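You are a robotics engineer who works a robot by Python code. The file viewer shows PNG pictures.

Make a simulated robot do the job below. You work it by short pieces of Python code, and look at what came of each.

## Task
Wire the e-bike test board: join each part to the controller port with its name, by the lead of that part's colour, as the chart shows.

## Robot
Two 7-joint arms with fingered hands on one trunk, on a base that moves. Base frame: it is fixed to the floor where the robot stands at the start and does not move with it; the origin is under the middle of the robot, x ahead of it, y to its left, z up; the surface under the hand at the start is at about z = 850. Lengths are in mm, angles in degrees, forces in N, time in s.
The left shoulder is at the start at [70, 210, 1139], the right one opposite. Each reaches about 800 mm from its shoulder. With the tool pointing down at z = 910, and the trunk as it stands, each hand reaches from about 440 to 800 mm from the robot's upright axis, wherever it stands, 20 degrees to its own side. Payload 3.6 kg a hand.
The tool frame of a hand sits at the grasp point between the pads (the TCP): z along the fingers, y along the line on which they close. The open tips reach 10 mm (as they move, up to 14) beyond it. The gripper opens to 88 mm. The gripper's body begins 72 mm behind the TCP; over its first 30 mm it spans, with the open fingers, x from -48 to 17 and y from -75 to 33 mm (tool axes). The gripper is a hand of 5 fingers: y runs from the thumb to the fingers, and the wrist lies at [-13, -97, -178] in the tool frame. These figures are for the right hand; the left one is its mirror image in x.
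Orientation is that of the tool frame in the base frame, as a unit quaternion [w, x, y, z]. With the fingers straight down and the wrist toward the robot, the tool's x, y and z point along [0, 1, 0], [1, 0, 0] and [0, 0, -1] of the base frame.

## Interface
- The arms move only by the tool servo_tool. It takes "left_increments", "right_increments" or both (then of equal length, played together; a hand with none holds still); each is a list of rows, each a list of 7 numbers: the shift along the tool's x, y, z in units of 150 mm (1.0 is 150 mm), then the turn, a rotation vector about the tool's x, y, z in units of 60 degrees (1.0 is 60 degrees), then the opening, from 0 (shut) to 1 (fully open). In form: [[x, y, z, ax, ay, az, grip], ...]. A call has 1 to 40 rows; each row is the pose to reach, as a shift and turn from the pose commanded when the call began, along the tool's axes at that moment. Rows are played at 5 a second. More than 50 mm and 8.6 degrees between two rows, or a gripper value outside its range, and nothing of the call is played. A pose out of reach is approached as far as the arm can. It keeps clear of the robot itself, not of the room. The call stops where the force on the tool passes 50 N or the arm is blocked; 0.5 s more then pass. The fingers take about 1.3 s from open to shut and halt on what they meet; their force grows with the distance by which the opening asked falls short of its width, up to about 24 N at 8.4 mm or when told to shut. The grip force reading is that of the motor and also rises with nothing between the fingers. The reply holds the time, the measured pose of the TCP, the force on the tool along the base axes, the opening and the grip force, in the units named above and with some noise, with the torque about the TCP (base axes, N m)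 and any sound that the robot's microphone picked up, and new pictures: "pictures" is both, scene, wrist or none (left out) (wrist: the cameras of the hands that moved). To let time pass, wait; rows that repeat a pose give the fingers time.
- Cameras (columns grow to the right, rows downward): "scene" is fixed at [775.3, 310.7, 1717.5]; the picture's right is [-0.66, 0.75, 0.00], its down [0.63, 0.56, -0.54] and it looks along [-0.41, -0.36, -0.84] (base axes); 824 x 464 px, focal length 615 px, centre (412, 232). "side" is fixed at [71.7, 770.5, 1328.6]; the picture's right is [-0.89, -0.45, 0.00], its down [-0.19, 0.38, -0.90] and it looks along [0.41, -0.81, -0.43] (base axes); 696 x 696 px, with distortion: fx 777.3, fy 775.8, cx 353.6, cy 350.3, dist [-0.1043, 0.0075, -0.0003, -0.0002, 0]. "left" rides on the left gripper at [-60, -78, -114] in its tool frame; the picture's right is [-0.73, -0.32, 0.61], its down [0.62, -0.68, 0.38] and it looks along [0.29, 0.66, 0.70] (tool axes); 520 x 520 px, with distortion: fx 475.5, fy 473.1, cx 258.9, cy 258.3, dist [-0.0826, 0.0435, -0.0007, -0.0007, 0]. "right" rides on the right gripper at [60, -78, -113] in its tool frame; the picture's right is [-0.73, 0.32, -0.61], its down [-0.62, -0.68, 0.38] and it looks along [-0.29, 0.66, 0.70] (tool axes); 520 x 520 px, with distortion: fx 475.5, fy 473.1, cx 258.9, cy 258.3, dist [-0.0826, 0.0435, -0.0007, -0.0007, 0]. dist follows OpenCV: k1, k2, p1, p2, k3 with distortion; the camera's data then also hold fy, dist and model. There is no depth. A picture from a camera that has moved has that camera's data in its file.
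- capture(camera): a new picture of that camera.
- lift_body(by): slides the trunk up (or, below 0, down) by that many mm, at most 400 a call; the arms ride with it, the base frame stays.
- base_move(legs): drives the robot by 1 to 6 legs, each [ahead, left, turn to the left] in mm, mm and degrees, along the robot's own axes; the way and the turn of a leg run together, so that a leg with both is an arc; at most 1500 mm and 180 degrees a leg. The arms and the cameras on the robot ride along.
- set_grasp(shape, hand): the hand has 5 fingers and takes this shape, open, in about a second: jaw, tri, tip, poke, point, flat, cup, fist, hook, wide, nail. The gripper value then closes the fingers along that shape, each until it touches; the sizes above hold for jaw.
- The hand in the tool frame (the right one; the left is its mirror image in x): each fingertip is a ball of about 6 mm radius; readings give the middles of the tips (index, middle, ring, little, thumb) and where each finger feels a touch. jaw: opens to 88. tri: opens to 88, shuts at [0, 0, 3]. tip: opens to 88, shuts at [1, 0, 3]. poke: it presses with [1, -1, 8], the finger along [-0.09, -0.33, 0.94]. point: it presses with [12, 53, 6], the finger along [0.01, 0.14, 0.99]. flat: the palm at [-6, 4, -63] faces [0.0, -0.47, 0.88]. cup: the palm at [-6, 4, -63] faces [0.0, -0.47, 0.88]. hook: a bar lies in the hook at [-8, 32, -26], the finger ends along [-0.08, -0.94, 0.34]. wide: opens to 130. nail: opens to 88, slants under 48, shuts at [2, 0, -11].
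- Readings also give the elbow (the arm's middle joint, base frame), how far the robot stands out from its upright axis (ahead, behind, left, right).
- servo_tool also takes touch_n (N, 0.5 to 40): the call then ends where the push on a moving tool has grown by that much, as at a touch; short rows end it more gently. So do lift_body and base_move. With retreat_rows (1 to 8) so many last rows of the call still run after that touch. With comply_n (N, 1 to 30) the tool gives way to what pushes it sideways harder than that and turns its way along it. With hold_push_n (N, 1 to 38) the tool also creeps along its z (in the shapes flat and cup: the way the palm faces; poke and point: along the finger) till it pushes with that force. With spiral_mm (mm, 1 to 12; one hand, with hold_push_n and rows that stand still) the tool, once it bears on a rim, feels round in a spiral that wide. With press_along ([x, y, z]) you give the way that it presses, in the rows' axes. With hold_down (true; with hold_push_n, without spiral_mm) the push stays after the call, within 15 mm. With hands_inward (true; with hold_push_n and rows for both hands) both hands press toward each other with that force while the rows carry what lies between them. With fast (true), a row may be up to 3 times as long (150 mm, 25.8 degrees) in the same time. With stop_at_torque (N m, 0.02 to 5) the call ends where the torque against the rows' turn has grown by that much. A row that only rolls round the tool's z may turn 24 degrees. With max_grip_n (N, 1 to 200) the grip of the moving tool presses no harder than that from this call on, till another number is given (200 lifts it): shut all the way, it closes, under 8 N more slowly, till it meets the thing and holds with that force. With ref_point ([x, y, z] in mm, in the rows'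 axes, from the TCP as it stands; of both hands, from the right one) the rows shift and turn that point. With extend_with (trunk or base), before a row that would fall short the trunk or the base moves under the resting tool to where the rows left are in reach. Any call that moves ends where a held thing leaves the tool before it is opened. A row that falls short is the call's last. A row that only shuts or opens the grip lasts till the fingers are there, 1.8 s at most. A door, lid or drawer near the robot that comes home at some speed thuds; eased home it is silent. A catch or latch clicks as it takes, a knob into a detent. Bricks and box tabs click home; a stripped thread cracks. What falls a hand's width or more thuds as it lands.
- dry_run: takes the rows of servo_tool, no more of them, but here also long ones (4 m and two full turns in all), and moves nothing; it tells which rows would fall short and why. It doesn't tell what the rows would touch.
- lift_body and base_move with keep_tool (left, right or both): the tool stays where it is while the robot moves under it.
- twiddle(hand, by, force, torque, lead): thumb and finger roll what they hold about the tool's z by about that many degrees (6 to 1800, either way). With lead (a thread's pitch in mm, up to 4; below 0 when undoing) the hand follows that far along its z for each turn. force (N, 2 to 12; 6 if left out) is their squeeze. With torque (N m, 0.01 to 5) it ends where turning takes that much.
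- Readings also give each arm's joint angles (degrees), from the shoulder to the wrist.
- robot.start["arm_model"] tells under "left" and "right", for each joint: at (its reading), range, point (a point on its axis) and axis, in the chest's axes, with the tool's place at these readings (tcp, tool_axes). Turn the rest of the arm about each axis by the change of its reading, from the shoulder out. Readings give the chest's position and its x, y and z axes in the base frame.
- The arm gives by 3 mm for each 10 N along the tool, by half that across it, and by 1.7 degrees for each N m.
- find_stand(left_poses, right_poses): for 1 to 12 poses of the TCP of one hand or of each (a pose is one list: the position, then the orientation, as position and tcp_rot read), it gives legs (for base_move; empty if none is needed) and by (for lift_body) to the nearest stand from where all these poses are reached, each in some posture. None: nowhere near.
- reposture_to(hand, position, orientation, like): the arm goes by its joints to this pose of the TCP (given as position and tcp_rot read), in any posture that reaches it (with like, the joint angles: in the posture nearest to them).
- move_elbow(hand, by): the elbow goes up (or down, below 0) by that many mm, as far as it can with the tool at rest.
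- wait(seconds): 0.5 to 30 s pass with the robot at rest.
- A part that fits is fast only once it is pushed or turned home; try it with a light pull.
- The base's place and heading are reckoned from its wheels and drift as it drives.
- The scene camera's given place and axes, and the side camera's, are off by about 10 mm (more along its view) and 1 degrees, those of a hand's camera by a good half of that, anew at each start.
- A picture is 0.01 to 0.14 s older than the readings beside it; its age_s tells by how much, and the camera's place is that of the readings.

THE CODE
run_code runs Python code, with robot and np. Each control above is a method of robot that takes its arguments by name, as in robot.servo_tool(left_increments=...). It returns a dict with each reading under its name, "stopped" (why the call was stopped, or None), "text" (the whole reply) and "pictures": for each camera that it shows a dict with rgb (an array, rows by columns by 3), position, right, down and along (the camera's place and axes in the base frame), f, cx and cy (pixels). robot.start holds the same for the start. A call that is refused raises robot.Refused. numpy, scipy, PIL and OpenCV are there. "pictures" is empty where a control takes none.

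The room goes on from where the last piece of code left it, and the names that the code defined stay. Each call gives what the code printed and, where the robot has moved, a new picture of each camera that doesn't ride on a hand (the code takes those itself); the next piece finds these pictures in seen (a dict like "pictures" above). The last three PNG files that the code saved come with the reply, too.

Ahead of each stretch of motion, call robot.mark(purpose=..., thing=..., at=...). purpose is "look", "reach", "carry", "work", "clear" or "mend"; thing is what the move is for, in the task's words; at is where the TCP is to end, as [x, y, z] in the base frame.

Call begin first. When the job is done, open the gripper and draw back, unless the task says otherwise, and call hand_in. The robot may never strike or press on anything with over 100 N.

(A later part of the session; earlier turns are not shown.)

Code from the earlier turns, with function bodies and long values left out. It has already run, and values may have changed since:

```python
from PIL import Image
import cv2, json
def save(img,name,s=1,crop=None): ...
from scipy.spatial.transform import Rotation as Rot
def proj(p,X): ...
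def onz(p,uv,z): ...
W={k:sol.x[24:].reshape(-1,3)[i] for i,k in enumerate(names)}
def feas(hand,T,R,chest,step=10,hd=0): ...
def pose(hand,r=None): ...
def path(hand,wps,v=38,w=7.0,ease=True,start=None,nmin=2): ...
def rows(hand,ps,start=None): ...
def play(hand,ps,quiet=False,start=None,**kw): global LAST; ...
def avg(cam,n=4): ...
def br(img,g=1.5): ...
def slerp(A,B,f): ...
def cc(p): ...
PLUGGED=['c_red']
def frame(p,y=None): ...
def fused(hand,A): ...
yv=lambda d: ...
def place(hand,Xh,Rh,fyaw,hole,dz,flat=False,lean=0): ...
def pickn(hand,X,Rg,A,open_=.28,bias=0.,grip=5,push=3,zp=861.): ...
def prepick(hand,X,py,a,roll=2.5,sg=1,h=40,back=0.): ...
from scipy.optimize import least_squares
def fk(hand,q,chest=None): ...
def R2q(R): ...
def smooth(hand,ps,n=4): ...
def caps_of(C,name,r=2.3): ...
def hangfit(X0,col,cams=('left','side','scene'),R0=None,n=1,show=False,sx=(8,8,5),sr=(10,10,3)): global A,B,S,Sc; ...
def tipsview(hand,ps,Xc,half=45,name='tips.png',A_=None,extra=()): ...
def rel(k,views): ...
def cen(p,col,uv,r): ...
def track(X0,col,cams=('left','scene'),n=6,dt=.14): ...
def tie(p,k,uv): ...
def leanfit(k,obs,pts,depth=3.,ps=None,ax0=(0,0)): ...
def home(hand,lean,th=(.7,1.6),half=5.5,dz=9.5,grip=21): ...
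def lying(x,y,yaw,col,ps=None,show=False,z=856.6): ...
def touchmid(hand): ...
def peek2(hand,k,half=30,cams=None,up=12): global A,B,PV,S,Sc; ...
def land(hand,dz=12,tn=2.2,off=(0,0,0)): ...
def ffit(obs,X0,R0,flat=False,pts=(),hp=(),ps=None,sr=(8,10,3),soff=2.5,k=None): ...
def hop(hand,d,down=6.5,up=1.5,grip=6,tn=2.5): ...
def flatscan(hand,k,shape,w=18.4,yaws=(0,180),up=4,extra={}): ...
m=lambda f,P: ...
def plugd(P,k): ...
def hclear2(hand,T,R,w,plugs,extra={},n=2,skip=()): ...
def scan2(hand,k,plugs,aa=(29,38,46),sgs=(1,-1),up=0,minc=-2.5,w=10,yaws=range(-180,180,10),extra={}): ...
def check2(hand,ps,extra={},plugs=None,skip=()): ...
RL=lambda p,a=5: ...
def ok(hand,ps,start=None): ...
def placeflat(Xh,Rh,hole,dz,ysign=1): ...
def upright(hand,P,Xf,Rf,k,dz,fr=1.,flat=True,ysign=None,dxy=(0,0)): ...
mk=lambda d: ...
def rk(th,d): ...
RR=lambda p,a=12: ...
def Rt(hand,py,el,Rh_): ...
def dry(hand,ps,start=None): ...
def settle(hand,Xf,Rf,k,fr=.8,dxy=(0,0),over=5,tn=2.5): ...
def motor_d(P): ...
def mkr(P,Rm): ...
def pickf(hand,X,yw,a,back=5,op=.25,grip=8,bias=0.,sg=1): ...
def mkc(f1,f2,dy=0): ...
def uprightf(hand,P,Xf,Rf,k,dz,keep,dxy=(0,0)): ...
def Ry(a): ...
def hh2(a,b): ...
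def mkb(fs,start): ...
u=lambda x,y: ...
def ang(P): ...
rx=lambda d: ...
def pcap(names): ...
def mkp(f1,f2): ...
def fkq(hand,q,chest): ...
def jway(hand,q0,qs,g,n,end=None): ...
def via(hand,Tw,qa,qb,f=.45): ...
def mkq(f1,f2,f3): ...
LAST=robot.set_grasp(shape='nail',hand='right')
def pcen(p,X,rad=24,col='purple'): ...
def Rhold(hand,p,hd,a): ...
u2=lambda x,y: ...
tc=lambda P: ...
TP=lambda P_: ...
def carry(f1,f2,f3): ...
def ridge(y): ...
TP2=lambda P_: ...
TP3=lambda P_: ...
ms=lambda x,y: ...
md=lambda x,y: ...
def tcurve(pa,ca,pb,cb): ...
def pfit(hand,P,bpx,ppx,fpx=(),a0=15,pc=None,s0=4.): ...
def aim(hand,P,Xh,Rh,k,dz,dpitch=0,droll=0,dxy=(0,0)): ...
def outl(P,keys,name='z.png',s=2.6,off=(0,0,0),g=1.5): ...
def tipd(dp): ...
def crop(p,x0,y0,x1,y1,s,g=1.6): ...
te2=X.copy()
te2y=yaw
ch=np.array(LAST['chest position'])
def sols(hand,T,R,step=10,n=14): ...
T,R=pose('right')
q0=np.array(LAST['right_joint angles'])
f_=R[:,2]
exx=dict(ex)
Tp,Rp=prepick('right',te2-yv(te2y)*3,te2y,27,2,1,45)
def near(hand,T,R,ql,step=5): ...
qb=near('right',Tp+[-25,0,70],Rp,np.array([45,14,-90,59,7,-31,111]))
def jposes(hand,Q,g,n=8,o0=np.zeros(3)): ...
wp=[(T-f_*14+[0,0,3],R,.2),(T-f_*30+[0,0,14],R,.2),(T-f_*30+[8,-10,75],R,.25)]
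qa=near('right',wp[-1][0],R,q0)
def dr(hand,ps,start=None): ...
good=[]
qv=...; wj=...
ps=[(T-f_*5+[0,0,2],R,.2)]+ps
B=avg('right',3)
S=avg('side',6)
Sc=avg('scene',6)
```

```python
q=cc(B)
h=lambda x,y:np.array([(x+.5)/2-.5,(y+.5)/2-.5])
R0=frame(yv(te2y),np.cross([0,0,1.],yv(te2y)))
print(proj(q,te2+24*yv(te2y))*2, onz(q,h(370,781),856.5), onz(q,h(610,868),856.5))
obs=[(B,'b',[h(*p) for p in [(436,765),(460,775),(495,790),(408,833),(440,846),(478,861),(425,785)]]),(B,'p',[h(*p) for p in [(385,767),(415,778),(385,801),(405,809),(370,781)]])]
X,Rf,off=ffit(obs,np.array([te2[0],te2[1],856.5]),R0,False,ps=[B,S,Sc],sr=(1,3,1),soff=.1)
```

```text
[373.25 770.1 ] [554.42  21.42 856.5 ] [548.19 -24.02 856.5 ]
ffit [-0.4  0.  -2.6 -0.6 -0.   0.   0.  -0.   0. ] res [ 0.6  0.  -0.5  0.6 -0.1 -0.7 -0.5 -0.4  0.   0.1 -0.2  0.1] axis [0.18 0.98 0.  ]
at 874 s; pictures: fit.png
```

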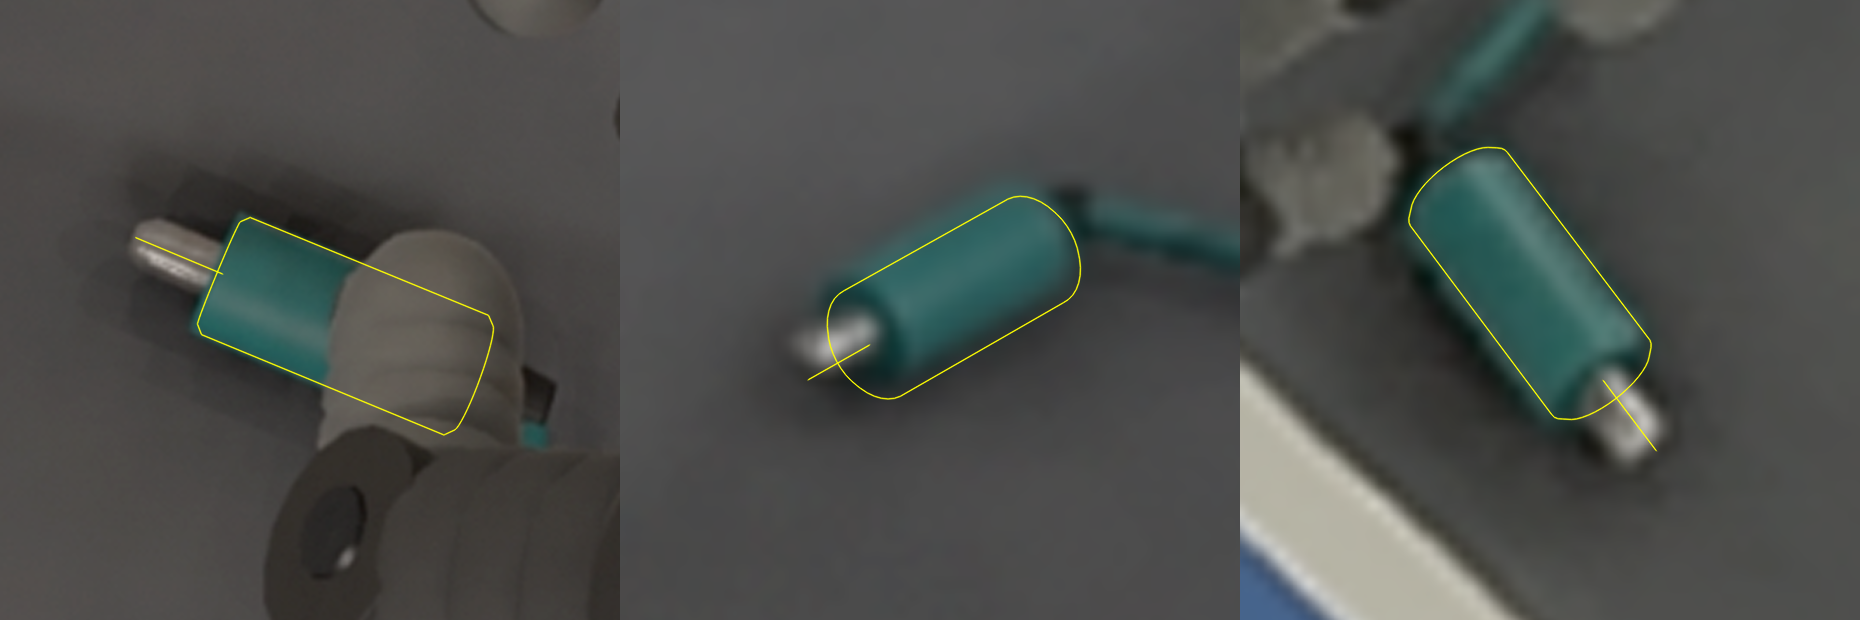

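```python
X=np.array([551.,-2.3,856.5]); te2y=80.
Tp,Rp=prepick('right',X-yv(te2y)*3,te2y,27,2,1,45)
robot.mark(purpose='reach',thing='teal lead, free plug',at=(Tp-[0,0,45]).round().tolist())
pickn('right',X-yv(te2y)*3,Rp,B,open_=.25,grip=6,push=3.5,zp=860.)
w=LAST['right_gripper_width']; tc=LAST.get('right_touch'); print(w,tc)
if 6<w<10:
    robot.mark(purpose='carry',thing='teal lead, free plug, to the pedal sensor socket',at=[185,-5,912])
    T,R=pose('right'); play('right',[(T+[0,0,4],R,0),(T+[-1,0,11],R,0),(T+[-3,0,20],R,0),(T+[-6,0,28],R,0)],max_grip_n=6)
B=avg('right',3); S=avg('side',4); save(br(B['rgb'],1.4),'b.png',2)
```

```text
t 877.3 right pos [551.7, -0.6, 845.7] F [0.5, 0.6, 4.1] M [-0.05, -0.05, 0.01] w 21.2 gf 0.0 q [29.3, 10.1, -57.8, 58.4, 6.5, -30.8, 77.8] chest 1383.9 stopped None
   > left_mean force: [-0.06, 0.15, -0.02]
   > right_mean force: [0.44, -0.09, 1.45]
   > right_touch: [[-2.6, 16.0, -6.4], [-8.4, 1.2, -19.9], -, -, -]
   > right joints allow a turn about the tool's z of: [70.0, -60.0]
t 879.6 right pos [553.4, -0.5, 845.2] F [-0.3, 0.0, 3.0] M [-0.04, -0.04, 0.0] w 9.8 gf 6.0 q [29.3, 9.9, -57.7, 57.9, 6.5, -30.6, 77.8] chest 1383.8 stopped None
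   > left_mean force: [0.03, 0.38, -0.18]
   > right_mean force: [0.04, -0.32, 3.77]
   > right_touch: [[1.0, 7.7, -9.4], -, -, -, [1.5, -8.1, -12.3]]
   > right joints allow a turn about the tool's z of: [70.0, -60.0]
9.8 [[1.0, 7.7, -9.4], None, None, None, [1.5, -8.1, -12.3]]
t 880.9 right pos [546.1, -1.4, 872.7] F [0.4, 1.1, -0.3] M [-0.03, 0.0, 0.02] w 8.6 gf 2.8 q [28.0, 13.4, -56.9, 68.2, 7.2, -37.5, 77.6] chest 1383.8 stopped None
   > right_touch: [[3.0, 5.5, -10.5], -, -, -, [2.1, -6.7, -11.0]]
   > right joints allow a turn about the tool's z of: [90.0, -80.0]
at 881 s; pictures: scene, side, b.png
```

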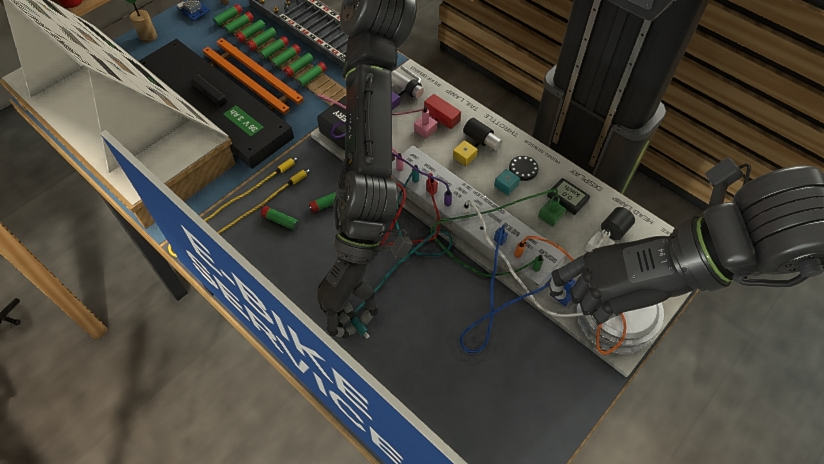

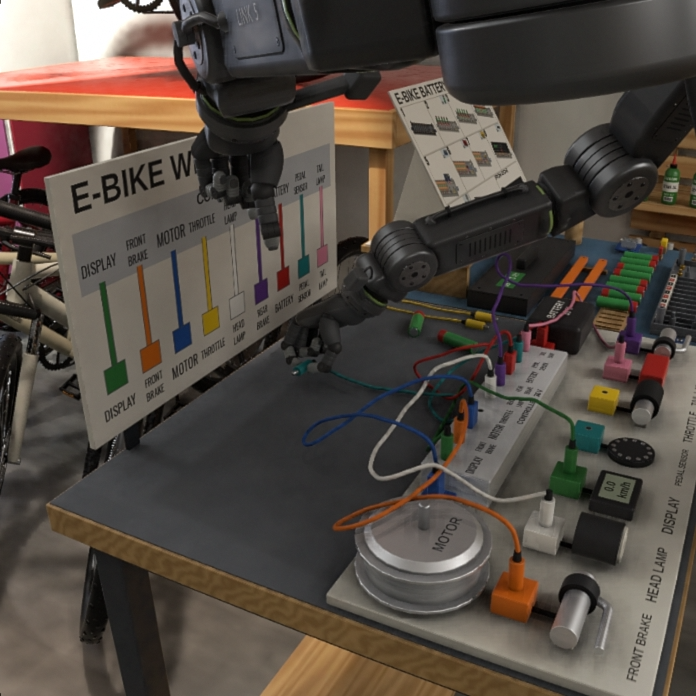

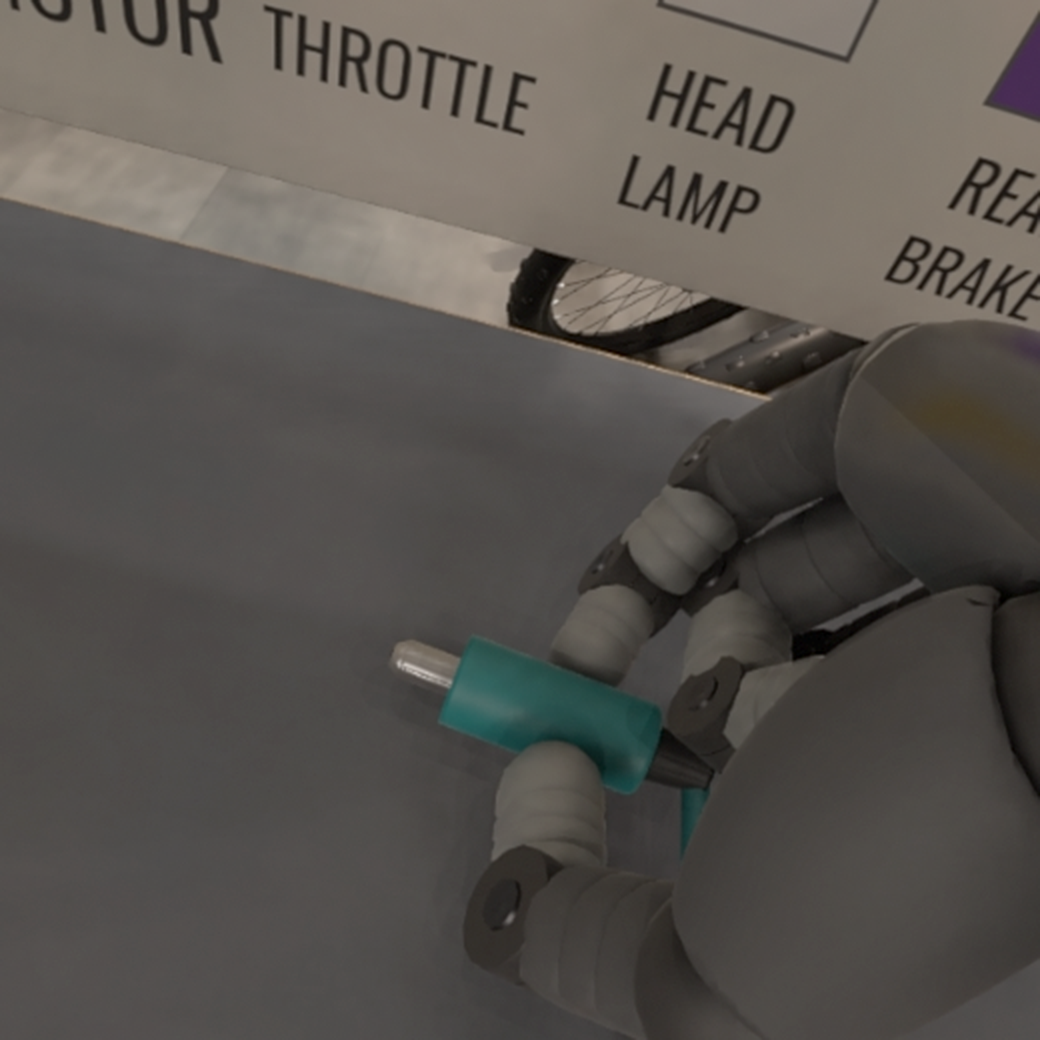

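```python
bpx=[h(*p) for p in [(475,636),(520,652),(600,682),(650,703),(442,725),(480,740),(520,753),(605,786),(628,794)]]
ppx=[h(*p) for p in [(410,640),(450,654),(405,676),(440,687),(391,657)]]
fpx=[h(*p) for p in [(462,658),(448,690)]]
Xh,Rh=pfit('right',B,bpx,ppx,a0=25)
print(Xh,Rh[:,2])
T,R=pose('right')
anc=np.array([345,-35,880.])
for hd in (15,20,25):
  for lean in (0,4,8):
    Ti,Ri=place('right',Xh,Rh,hd,W['p_teal'],10,lean=lean); f=feas('right',Ti,Ri,ch,10)
    print(hd,lean,Ti.round(),'pitch',np.degrees(np.arcsin(-Ri[2,2])).round(),int(f[0]),f[1].round(),hclear2('right',Ti-[0,0,22],Ri,10,PLUGGED,exx,3,('p_teal',)))
```

```text
pfit a,tilt,s,dy,dz,scale [23.7 -4.   3.1 -2.2  0.4 -1.4] rms 1.0 axis w [0.11 0.99 0.06]
[ 5.09 -2.7  -8.96] [ 0.91 -0.07  0.4 ]
15 0 [187.  -3. 920.] pitch 24.0 15 [  5.  42. -99. 110. -92. -41.  35.] [(11.6, 'board', 79), (16.9, 'thr', 21), (21.5, 'mat', 79)]
15 4 [188.  -3. 920.] pitch 28.0 18 [  12.   42. -105.  112.  -83.  -43.   32.] [(20.0, 'thr', 21), (21.4, 'board', 75), (31.4, 'mat', 75)]
15 8 [190.  -2. 919.] pitch 32.0 22 [  18.   42. -111.  114.  -74.  -45.   30.] [(23.2, 'thr', 21), (30.4, 'board', 75), (40.4, 'mat', 75)]
20 0 [186.  -2. 920.] pitch 24.0 30 [   8.   44. -100.  110.  -95.  -37.   38.] [(11.5, 'board', 79), (16.3, 'thr', 21), (21.5, 'mat', 79)]
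20 4 [188.  -2. 920.] pitch 28.0 31 [  14.   44. -106.  113.  -84.  -38.   34.] [(18.5, 'thr', 75), (21.4, 'board', 75), (31.4, 'mat', 75)]
20 8 [189.  -1. 919.] pitch 32.0 29 [  20.   43. -112.  115.  -75.  -40.   31.] [(19.1, 'thr', 75), (30.4, 'board', 75), (37.6, 'tail', 79)]
25 0 [186.  -2. 920.] pitch 24.0 33 [  18.   44. -111.  110.  -93.  -38.   40.] [(8.6, 'thr', 75), (11.5, 'board', 79), (20.6, 'tail', 79)]
25 4 [187.  -1. 920.] pitch 28.0 31 [  14.   45. -104.  113.  -88.  -31.   36.] [(7.8, 'thr', 75), (21.2, 'tail', 79), (21.4, 'board', 75)]
25 8 [189.  -0. 919.] pitch 32.0 29 [  22.   44. -111.  115.  -77.  -34.   32.] [(9.6, 'thr', 75), (24.4, 'tail', 79), (30.4, 'board', 75)]
at 881 s; pictures: none, as the robot has not moved
```

```python
T,R=pose('right')
Ti,Ri=place('right',Xh,Rh,20,W['p_teal'],10,lean=4)
def carry(fr):
    P=[(522,0,925),(450,0,1000),(350,-4,1030),(260,-6,1010),(208,-4,968)]
    return path('right',[(np.array(p,float),slerp(R,Ri,f),0) for p,f in zip(P,fr)],v=24,w=6.5)
ps=carry([.08,.35,.7,.93,1.])
print(len(ps),np.degrees(Rot.from_matrix(R.T@Ri).magnitude()))
check2('right',ps,exx); ok('right',ps)
print([int(np.linalg.norm(p+R_@(Xh-22*Rh[:,2])-anc)) for p,R_,g in ps])
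print([(R_@Rh[:,2]).round(1).tolist() for p,R_,g in ps[::3]])
print(min(hh2(pose('left'),p) for p in ps))
```

```text
25 135.92373017403617
right 25 margin [42, 40, 36, 34, 33, 33, 34, 33, 30, 27, 25, 22, 20, 18, 16, 15, 14, 13, 13, 13, 13, 14, 17, 19, 20]
  clear [((35.5, 'mat', 51), 0), ((47.4, 'pl1', 15), 18), ((48.5, 'pl1', 15), 19), ((50.8, 'pl1', 15), 17)]
every row is in reach
[192, 186, 182, 176, 172, 169, 169, 170, 170, 168, 165, 164, 164, 165, 167, 170, 169, 168, 169, 171, 175, 177, 178, 181, 183]
[[0.1, 1.0, 0.0], [-0.1, 1.0, -0.1], [-0.3, 0.9, -0.3], [-0.4, 0.8, -0.5], [-0.4, 0.6, -0.7], [-0.4, 0.4, -0.8], [-0.3, 0.2, -0.9], [-0.1, 0.0, -1.0], [-0.1, -0.0, -1.0]]
219.3420674366736
at 881 s; pictures: scene, side
```

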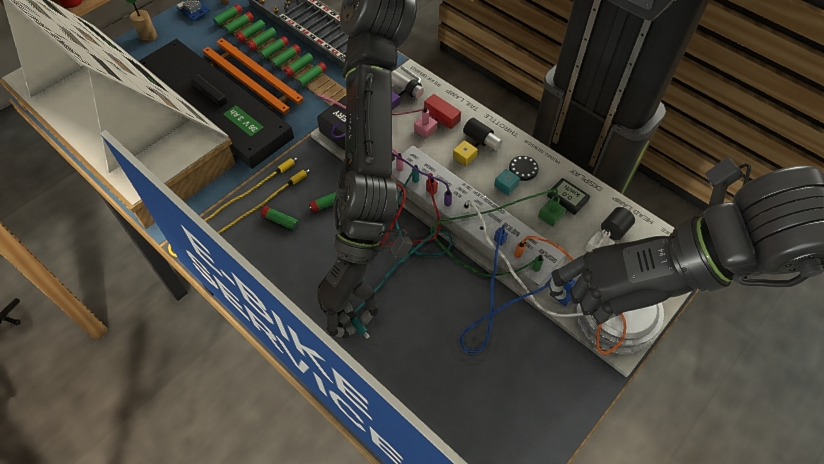

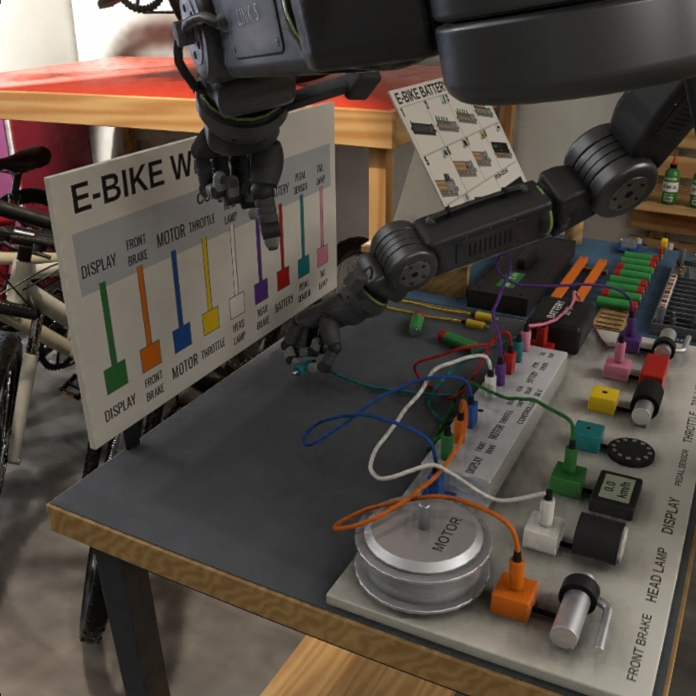

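```python
psT=ps
play('right',psT[:17],max_grip_n=7)
B=avg('right',3); S=avg('side',4); Sc=avg('scene',4)
im,mS=crop(S,380,220,660,470,4,1.8); im2=cv2.resize(br(B['rgb'],1.4),(1000,1000)); Image.fromarray(np.hstack([im,im2])).save('b.png')
```

```text
t 884.8 right pos [337.2, -2.3, 1024.6] F [0.7, 0.4, 0.9] M [0.0, 0.01, -0.02] w 7.6 gf 3.4 q [23.8, 45.7, -87.2, 129.5, -41.1, -42.1, 35.2] chest 1383.7 stopped None
   > right_touch: [[3.7, 5.5, -9.4], -, -, -, [2.0, -8.0, -11.1]]
   > right joints allow a turn about the tool's z of: [130.0, -160.0]
at 885 s; pictures: scene, side
```

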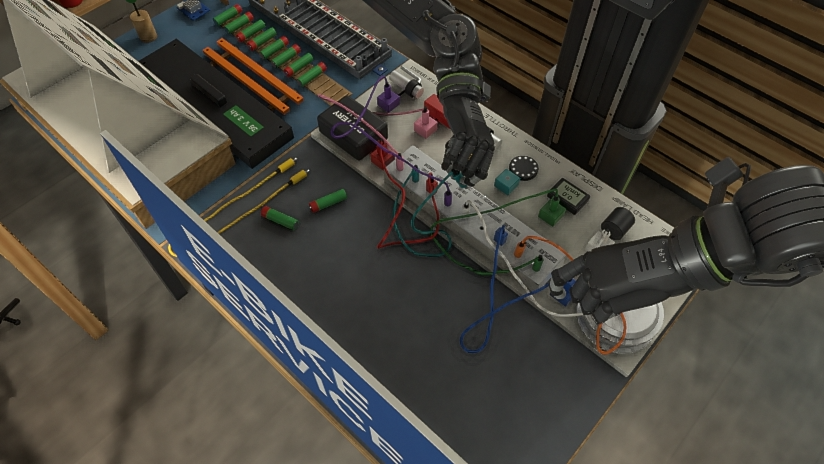

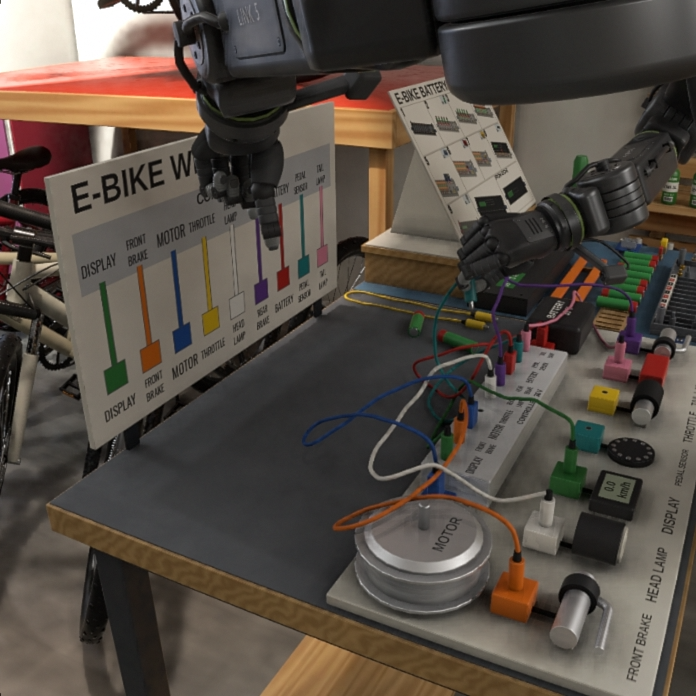

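View /b.png

```text
The path /b.png does not exist. Please provide a valid path.
```

```python
Image.fromarray(np.hstack([im,im2])).save('d.png')
im3,mSc=crop(Sc,360,120,540,300,6,2.); Image.fromarray(im3).save('e.png')
```

```text
at 885 s; pictures: e.png
```

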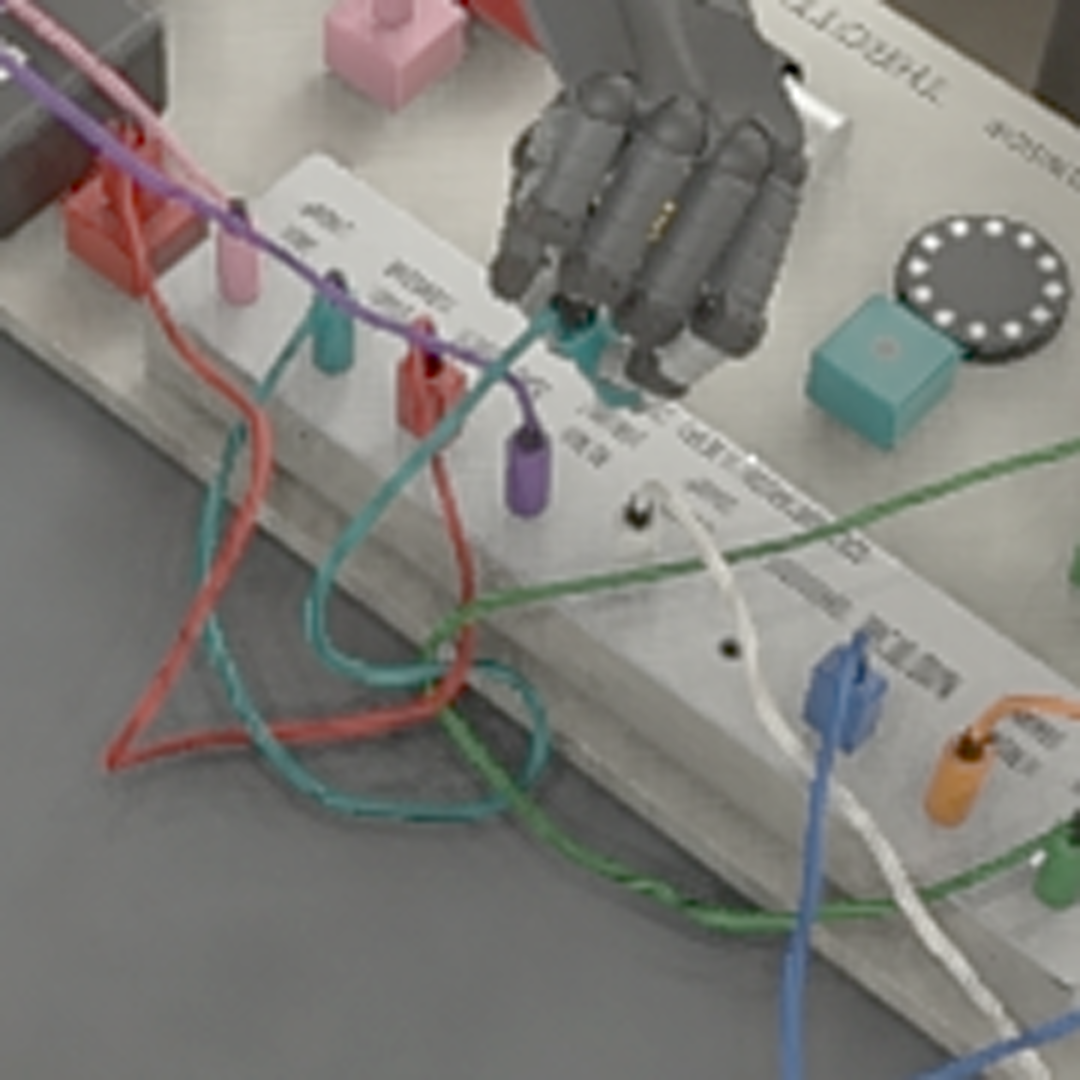

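```python
Image.fromarray(im).save('d.png'); save(br(B['rgb'],1.4),'b.png',2)
```

```text
at 885 s; pictures: d.png, b.png
```

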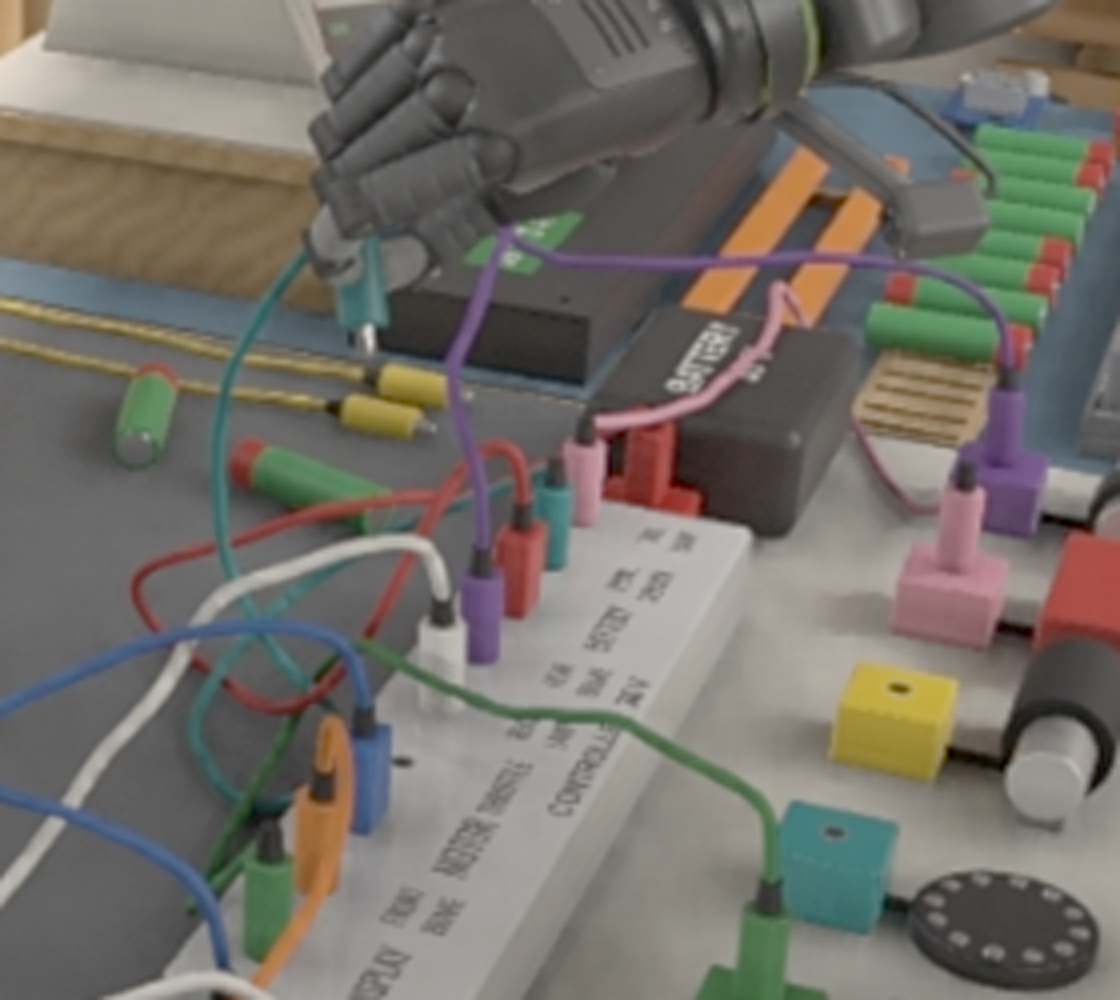

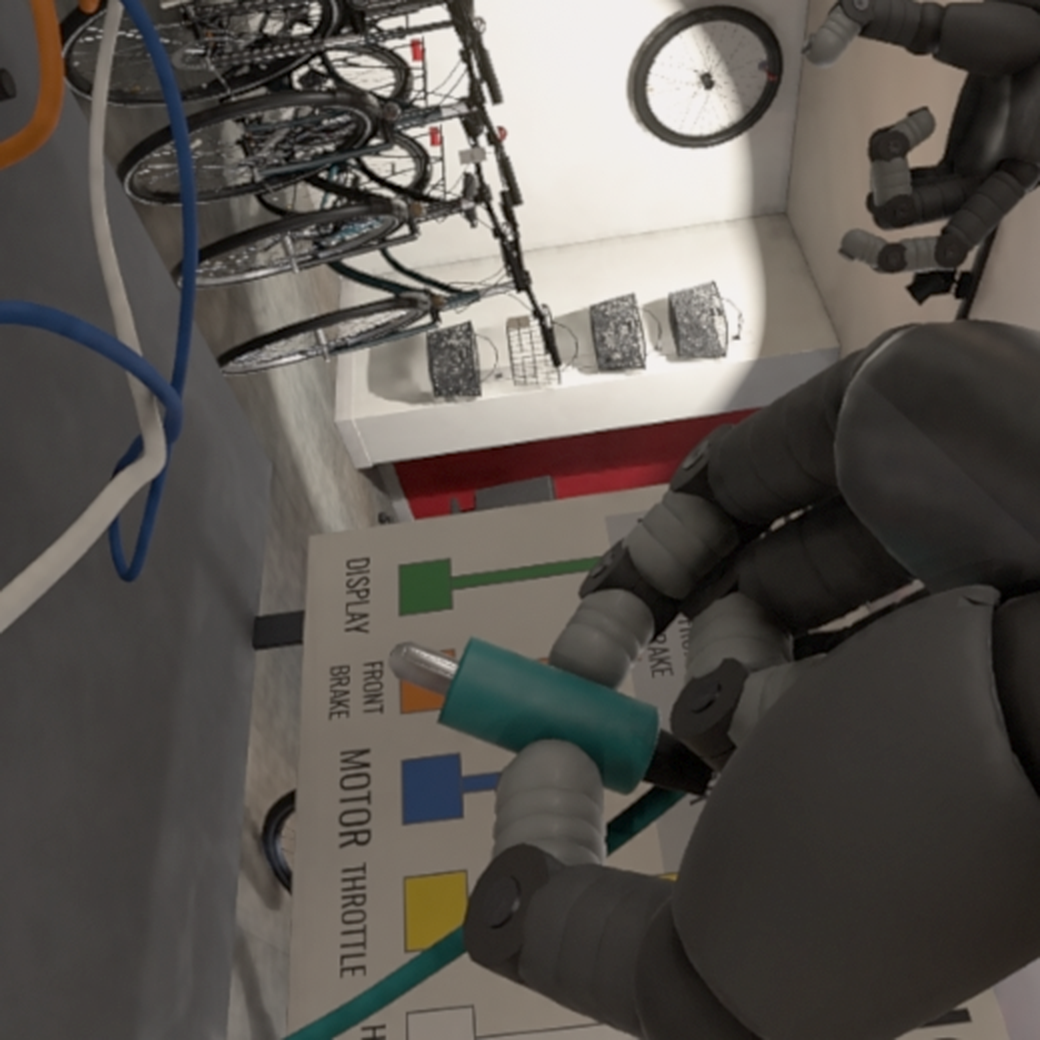

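```python
ca=[mSc(*p) for p in [(545,320),(500,370),(450,420),(390,485),(340,550),(315,620),(335,665),(380,677),(450,670)]]
cb=np.array([mS(*p) for p in [(330,225),(305,255),(270,300),(240,350),(222,410),(218,460),(220,520),(230,580),(265,640),(310,690),(340,730)]])
C=tcurve(Sc,ca,S,cb); print(C.round())
ca=[mSc(*p) for p in [(530,420),(515,380),(470,355),(400,330),(330,285),(240,220)]]
cb=np.array([mS(*p) for p in [(483,545),(478,460),(462,400),(457,360),(480,300),(505,235)]])
print(tcurve(Sc,ca,S,cb).round())
ca=[mSc(*p) for p in [(655,490),(690,520),(730,590),(755,680),(790,750),(850,810)]]
cb=np.array([mS(*p) for p in [(440,590),(425,548),(380,543),(300,565),(230,590),(185,650),(130,720),(70,800)]])
print(tcurve(Sc,ca,S,cb).round())
```

```text
[[ 336.  -13. 1042.    4.]
 [ 347.  -17. 1028.    0.]
 [ 357.  -23. 1013.    0.]
 [ 369.  -31.  992.    0.]
 [ 379.  -38.  966.    0.]
 [ 381.  -44.  932.    0.]
 [ 375.  -42.  906.    0.]
 [ 362.  -38.  889.    0.]
 [ 344.  -28.  882.    0.]]
[[ 296.  -44.  934.    0.]
 [ 300.  -48.  952.    0.]
 [ 305.  -59.  958.    0.]
 [ 315.  -76.  963.    0.]
 [ 322.  -93.  974.    0.]
 [ 326. -122.  979.    0.]]
[[300.   0. 948.   0.]
 [307.  17. 958.   0.]
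 [318.  39. 960.   0.]
 [334.  60. 958.   0.]
 [339.  76. 951.   0.]
 [341.  97. 947.   0.]]
at 885 s; pictures: none, as the robot has not moved
```

```python
T,R=pose('right')
ps=path('right',[(np.array([270,14,1012.]),slerp(R,Ri,.65),0),(np.array([215,13,975.]),Ri,0),(np.array([194,3,942.]),Ri,0),(Ti+[0,0,5],Ri,0)],v=17,w=5)
check2('right',ps,exx,skip=('p_teal',))
if ok('right',ps): play('right',ps,max_grip_n=7)
mp=peek2('right','p_teal',half=32,up=18)
im3,mSc=crop(Sc,380,120,560,280,6,2.); Image.fromarray(im3).save('e.png')
```

```text
right 14 margin [14, 14, 14, 14, 14, 15, 16, 17, 19, 21, 24, 27, 29, 30]
  clear [((30.6, 'thr', 75), 13), ((33.2, 'thr', 75), 12), ((40.0, 'thr', 75), 11), ((43.2, 'g1', 3), 10)]
every row is in reach
t 888.1 right pos [185.8, -2.6, 926.4] F [0.3, -0.7, 0.2] M [-0.01, 0.04, 0.0] w 7.6 gf 3.7 q [12.2, 44.3, -104.1, 113.8, -83.8, -37.1, 31.1] chest 1383.2 stopped None
   > right_touch: [[3.1, 4.8, -9.8], -, -, -, [1.7, -8.5, -10.4]]
   > right joints allow a turn about the tool's z of: [110.0, -80.0]
right p_teal [141. 250.] side p_teal [906. 467.] scene p_teal [1525.  421.]
at 888 s; pictures: scene, side, peek.png, e.png
```

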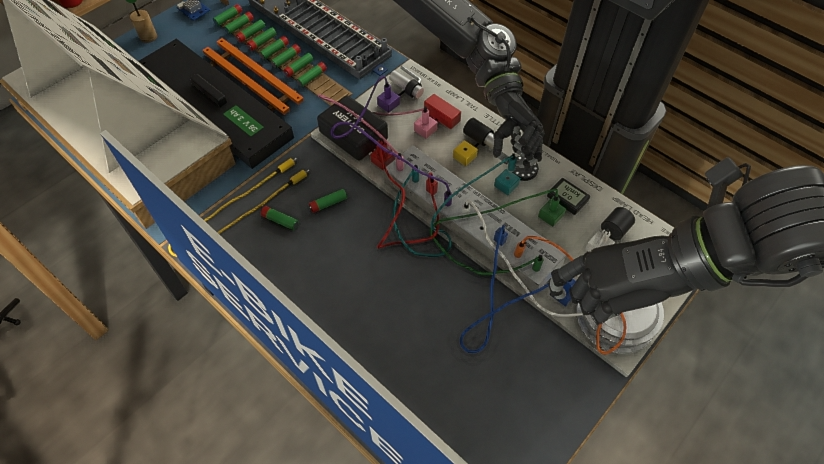

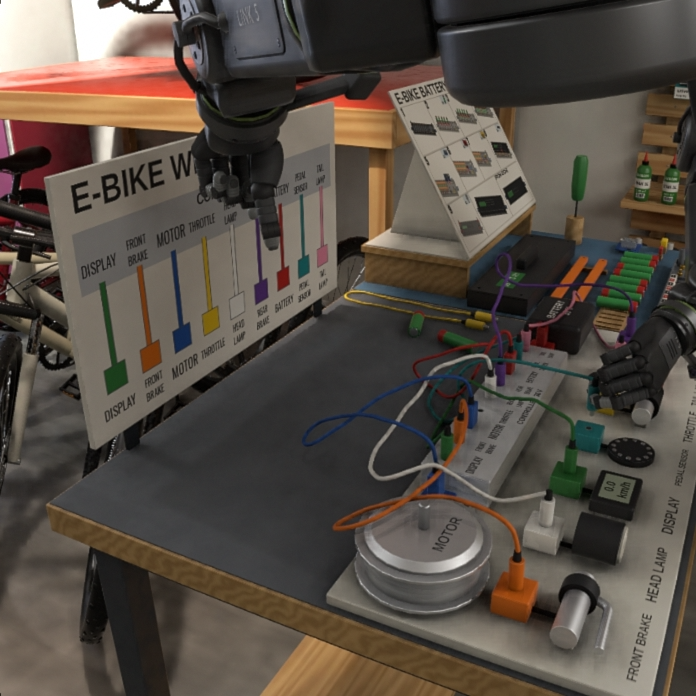

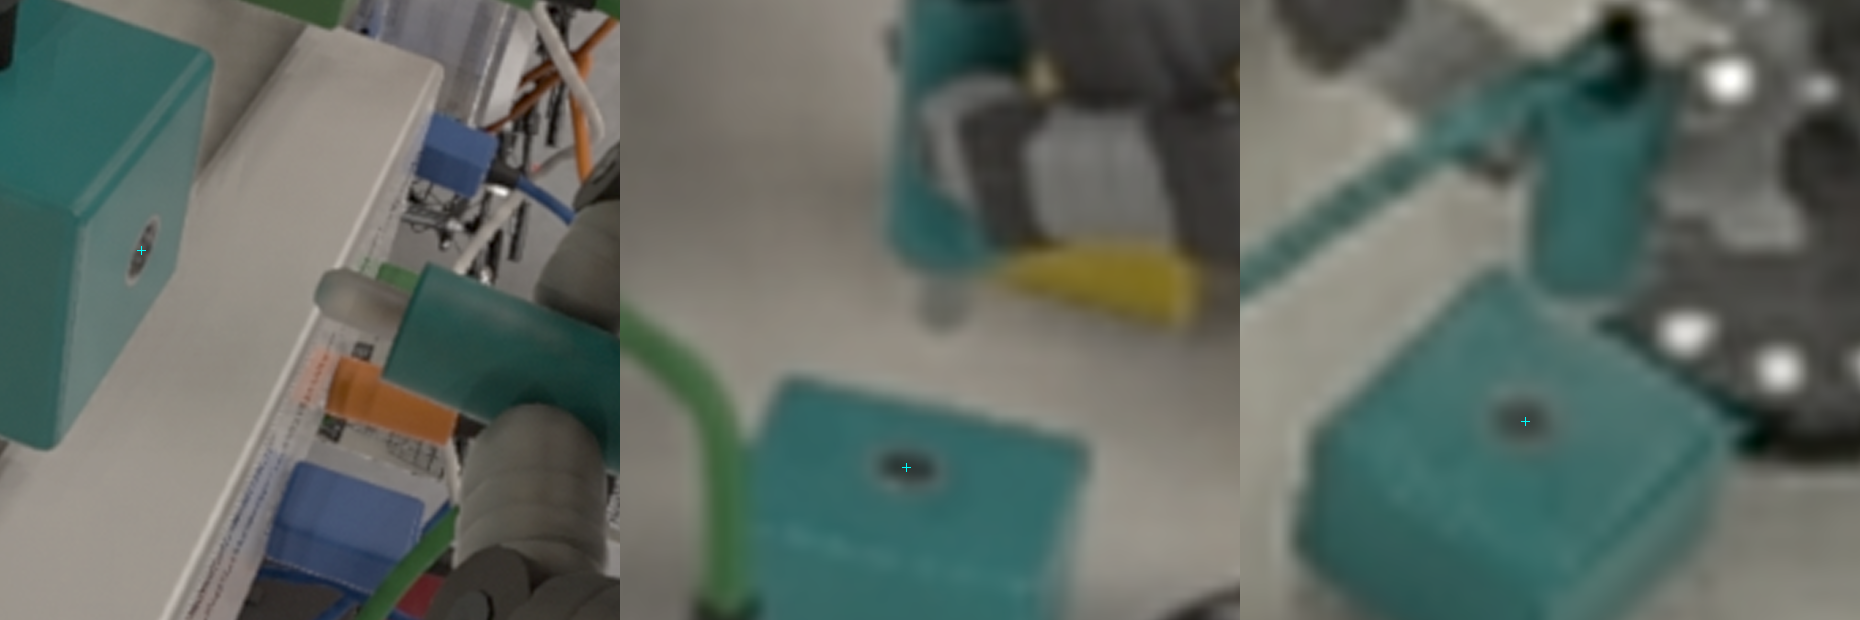

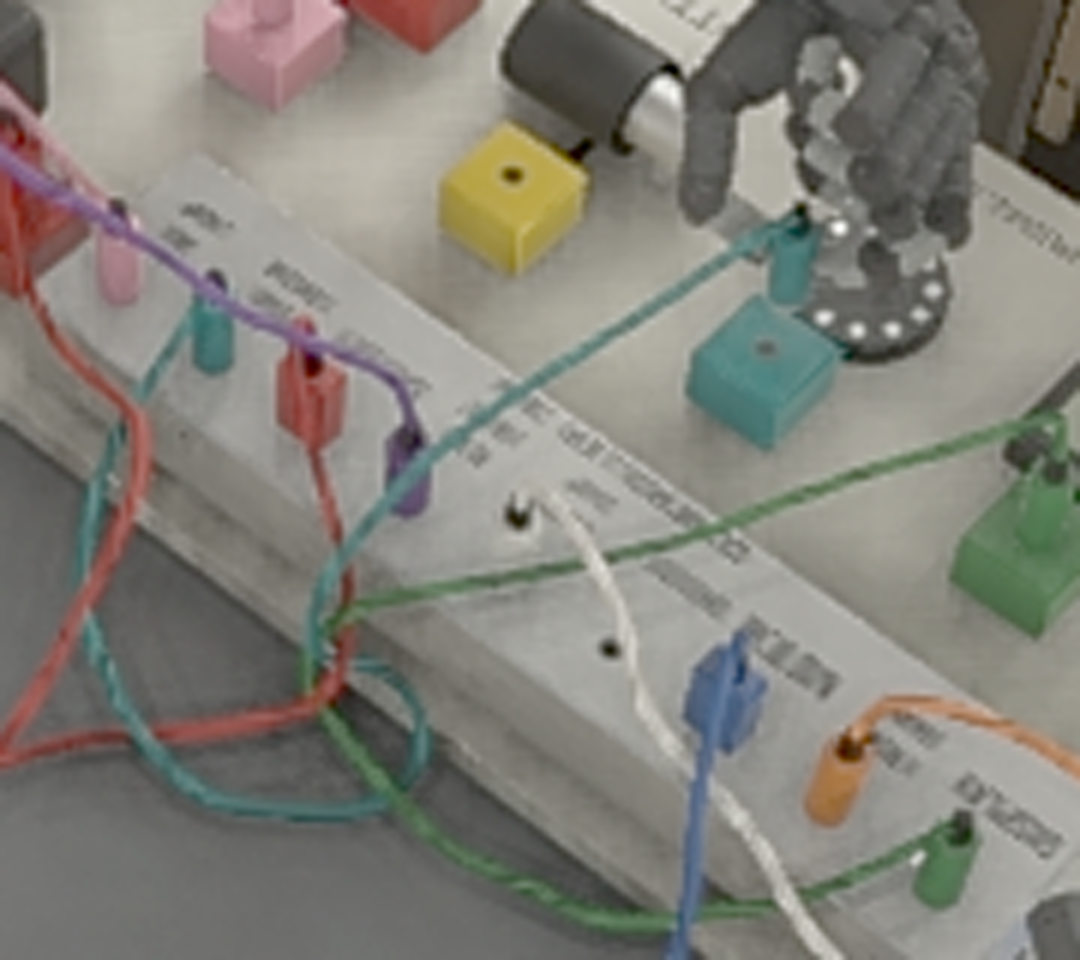

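```python
T,R=fused('right',B); X0=T+R@Xh; R0=R@Rh
obs=[(B,'b',[mp[0](*p) for p in [(428,264),(480,284),(530,303),(600,329),(382,377),(430,397),(475,416)]]),
     (B,'p',[mp[0](*p) for p in [(345,269),(400,288),(335,316),(385,336),(314,293)]]),
     (S,'b',[mp[1](*p) for p in [(903,50),(895,140),(887,230)]]),
     (Sc,'b',[mp[2](*p) for p in [(1535,170),(1528,250),(1662,160),(1648,250),(1585,303)]])]
Xf,Rf,off=ffit(obs,X0,R0,False,pts=[(S,mp[1](941,310),21.3,.8)],hp=[(B,mp[0](142,251),W['p_teal'],1.)],ps=[B,S,Sc],k='p_teal')
print(X0-W['p_teal'],R0[:,2])
```

```text
ffit [-0.8  1.1  1.6 -3.5 -3.5 -0.  -3.6 -3.9  1. ] res [-0.3 -1.  -0.5  0.6  0.2 -0.5 -0.2 -2.1 -0.6 -2.3 -2.6  0.1  0.3 -0.3 -0.4 -0.2 -0.6 -1.1 -1.2  0.3  0.1 -1.2  0.2 -0.1] axis [-0.03  0.05 -1.  ]
   ball-hole [-1.3  2.6 20.9] centre [-0.8  1.6 42.2]
[ 0.04  0.5  40.6 ] [-0.07 -0.03 -1.  ]
at 888 s; pictures: fit.png
```

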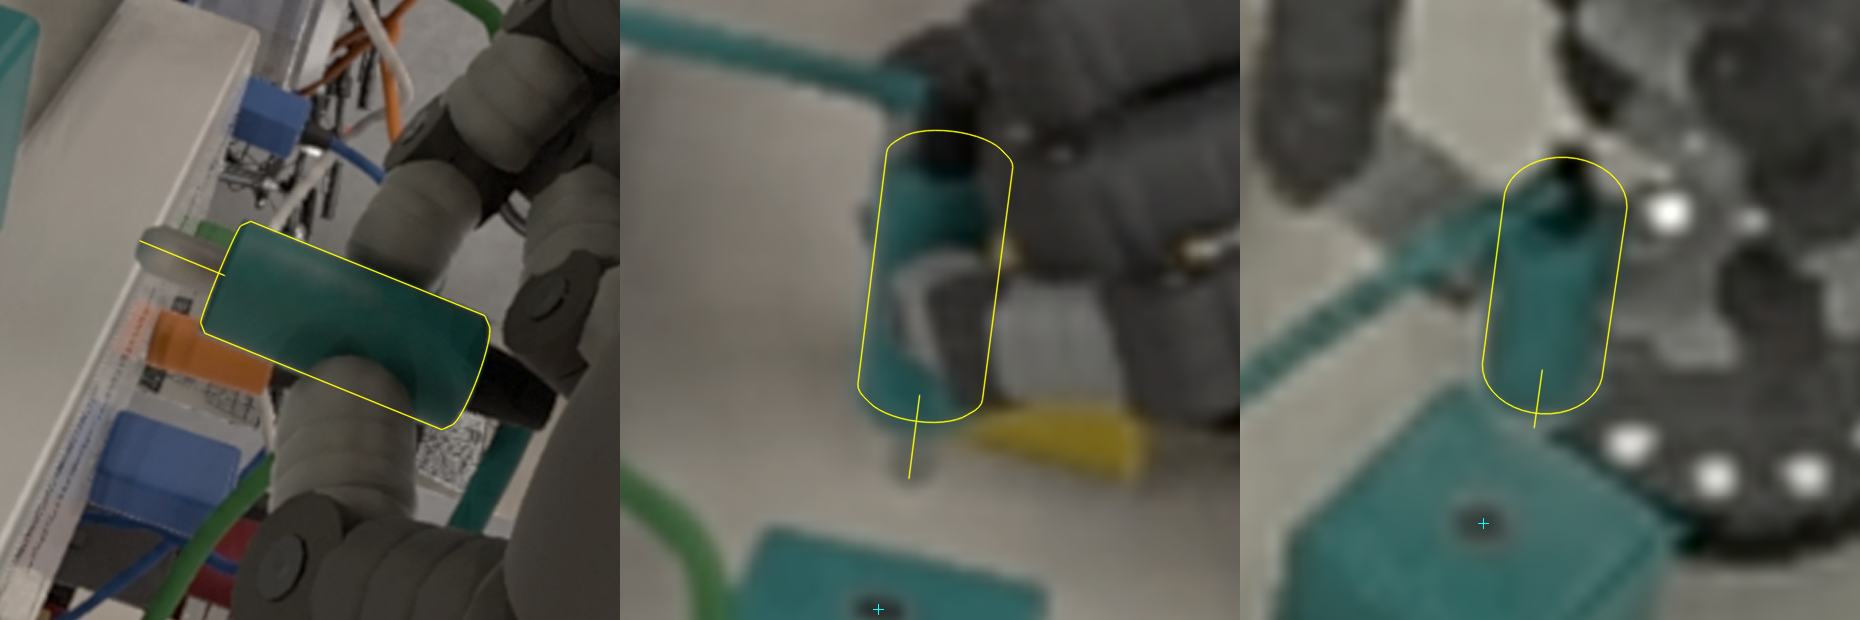

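```python
Tn,Rn,st=upright('right',B,Xf+[0,-.2,0],Rf,'p_teal',0.,fr=.7,flat=False)
ps=[(st[0]+(Tn+[0,0,4]-st[0])*f,slerp(st[1],Rn,f),0) for f in (.3,.65,1.)]
Xh,Rh=st[1].T@(Xf-st[0]),st[1].T@Rf
ps+=[(Tn+[0,0,z],Rn,0) for z in (1,-2,-5)]
play('right',ps,start=st,touch_n=2.5,max_grip_n=7); print('from level',(pose('right')[0]-Tn).round(1))
mp=peek2('right','p_teal',half=26)
```

```text
t 890.1 right pos [188.5, -4.2, 905.4] F [0.7, 1.4, -1.0] M [0.04, 0.01, -0.01] w 6.9 gf 4.2 q [12.7, 42.3, -105.1, 109.2, -85.5, -38.1, 33.1] chest 1384.3 stopped stopped in row 6 (right hand): the force on the tool changed by as much as was asked; the commanded pose now lies on the row's line, as far along as the tool got
   > right_touch: [[5.3, 4.9, -6.4], -, -, -, [2.1, -8.0, -12.1]]
   > right joints allow a turn about the tool's z of: [110.0, -80.0]
   > stopped in row 6 (right hand): the force on the tool changed by as much as was asked; the commanded pose now lies on the row's line, as far along as the tool got
from level [ 1.4 -0.7 -2.7]
right p_teal [175. 258.] side p_teal [910. 438.] scene p_teal [1530.  400.]
at 890 s; pictures: scene, side, peek.png
```

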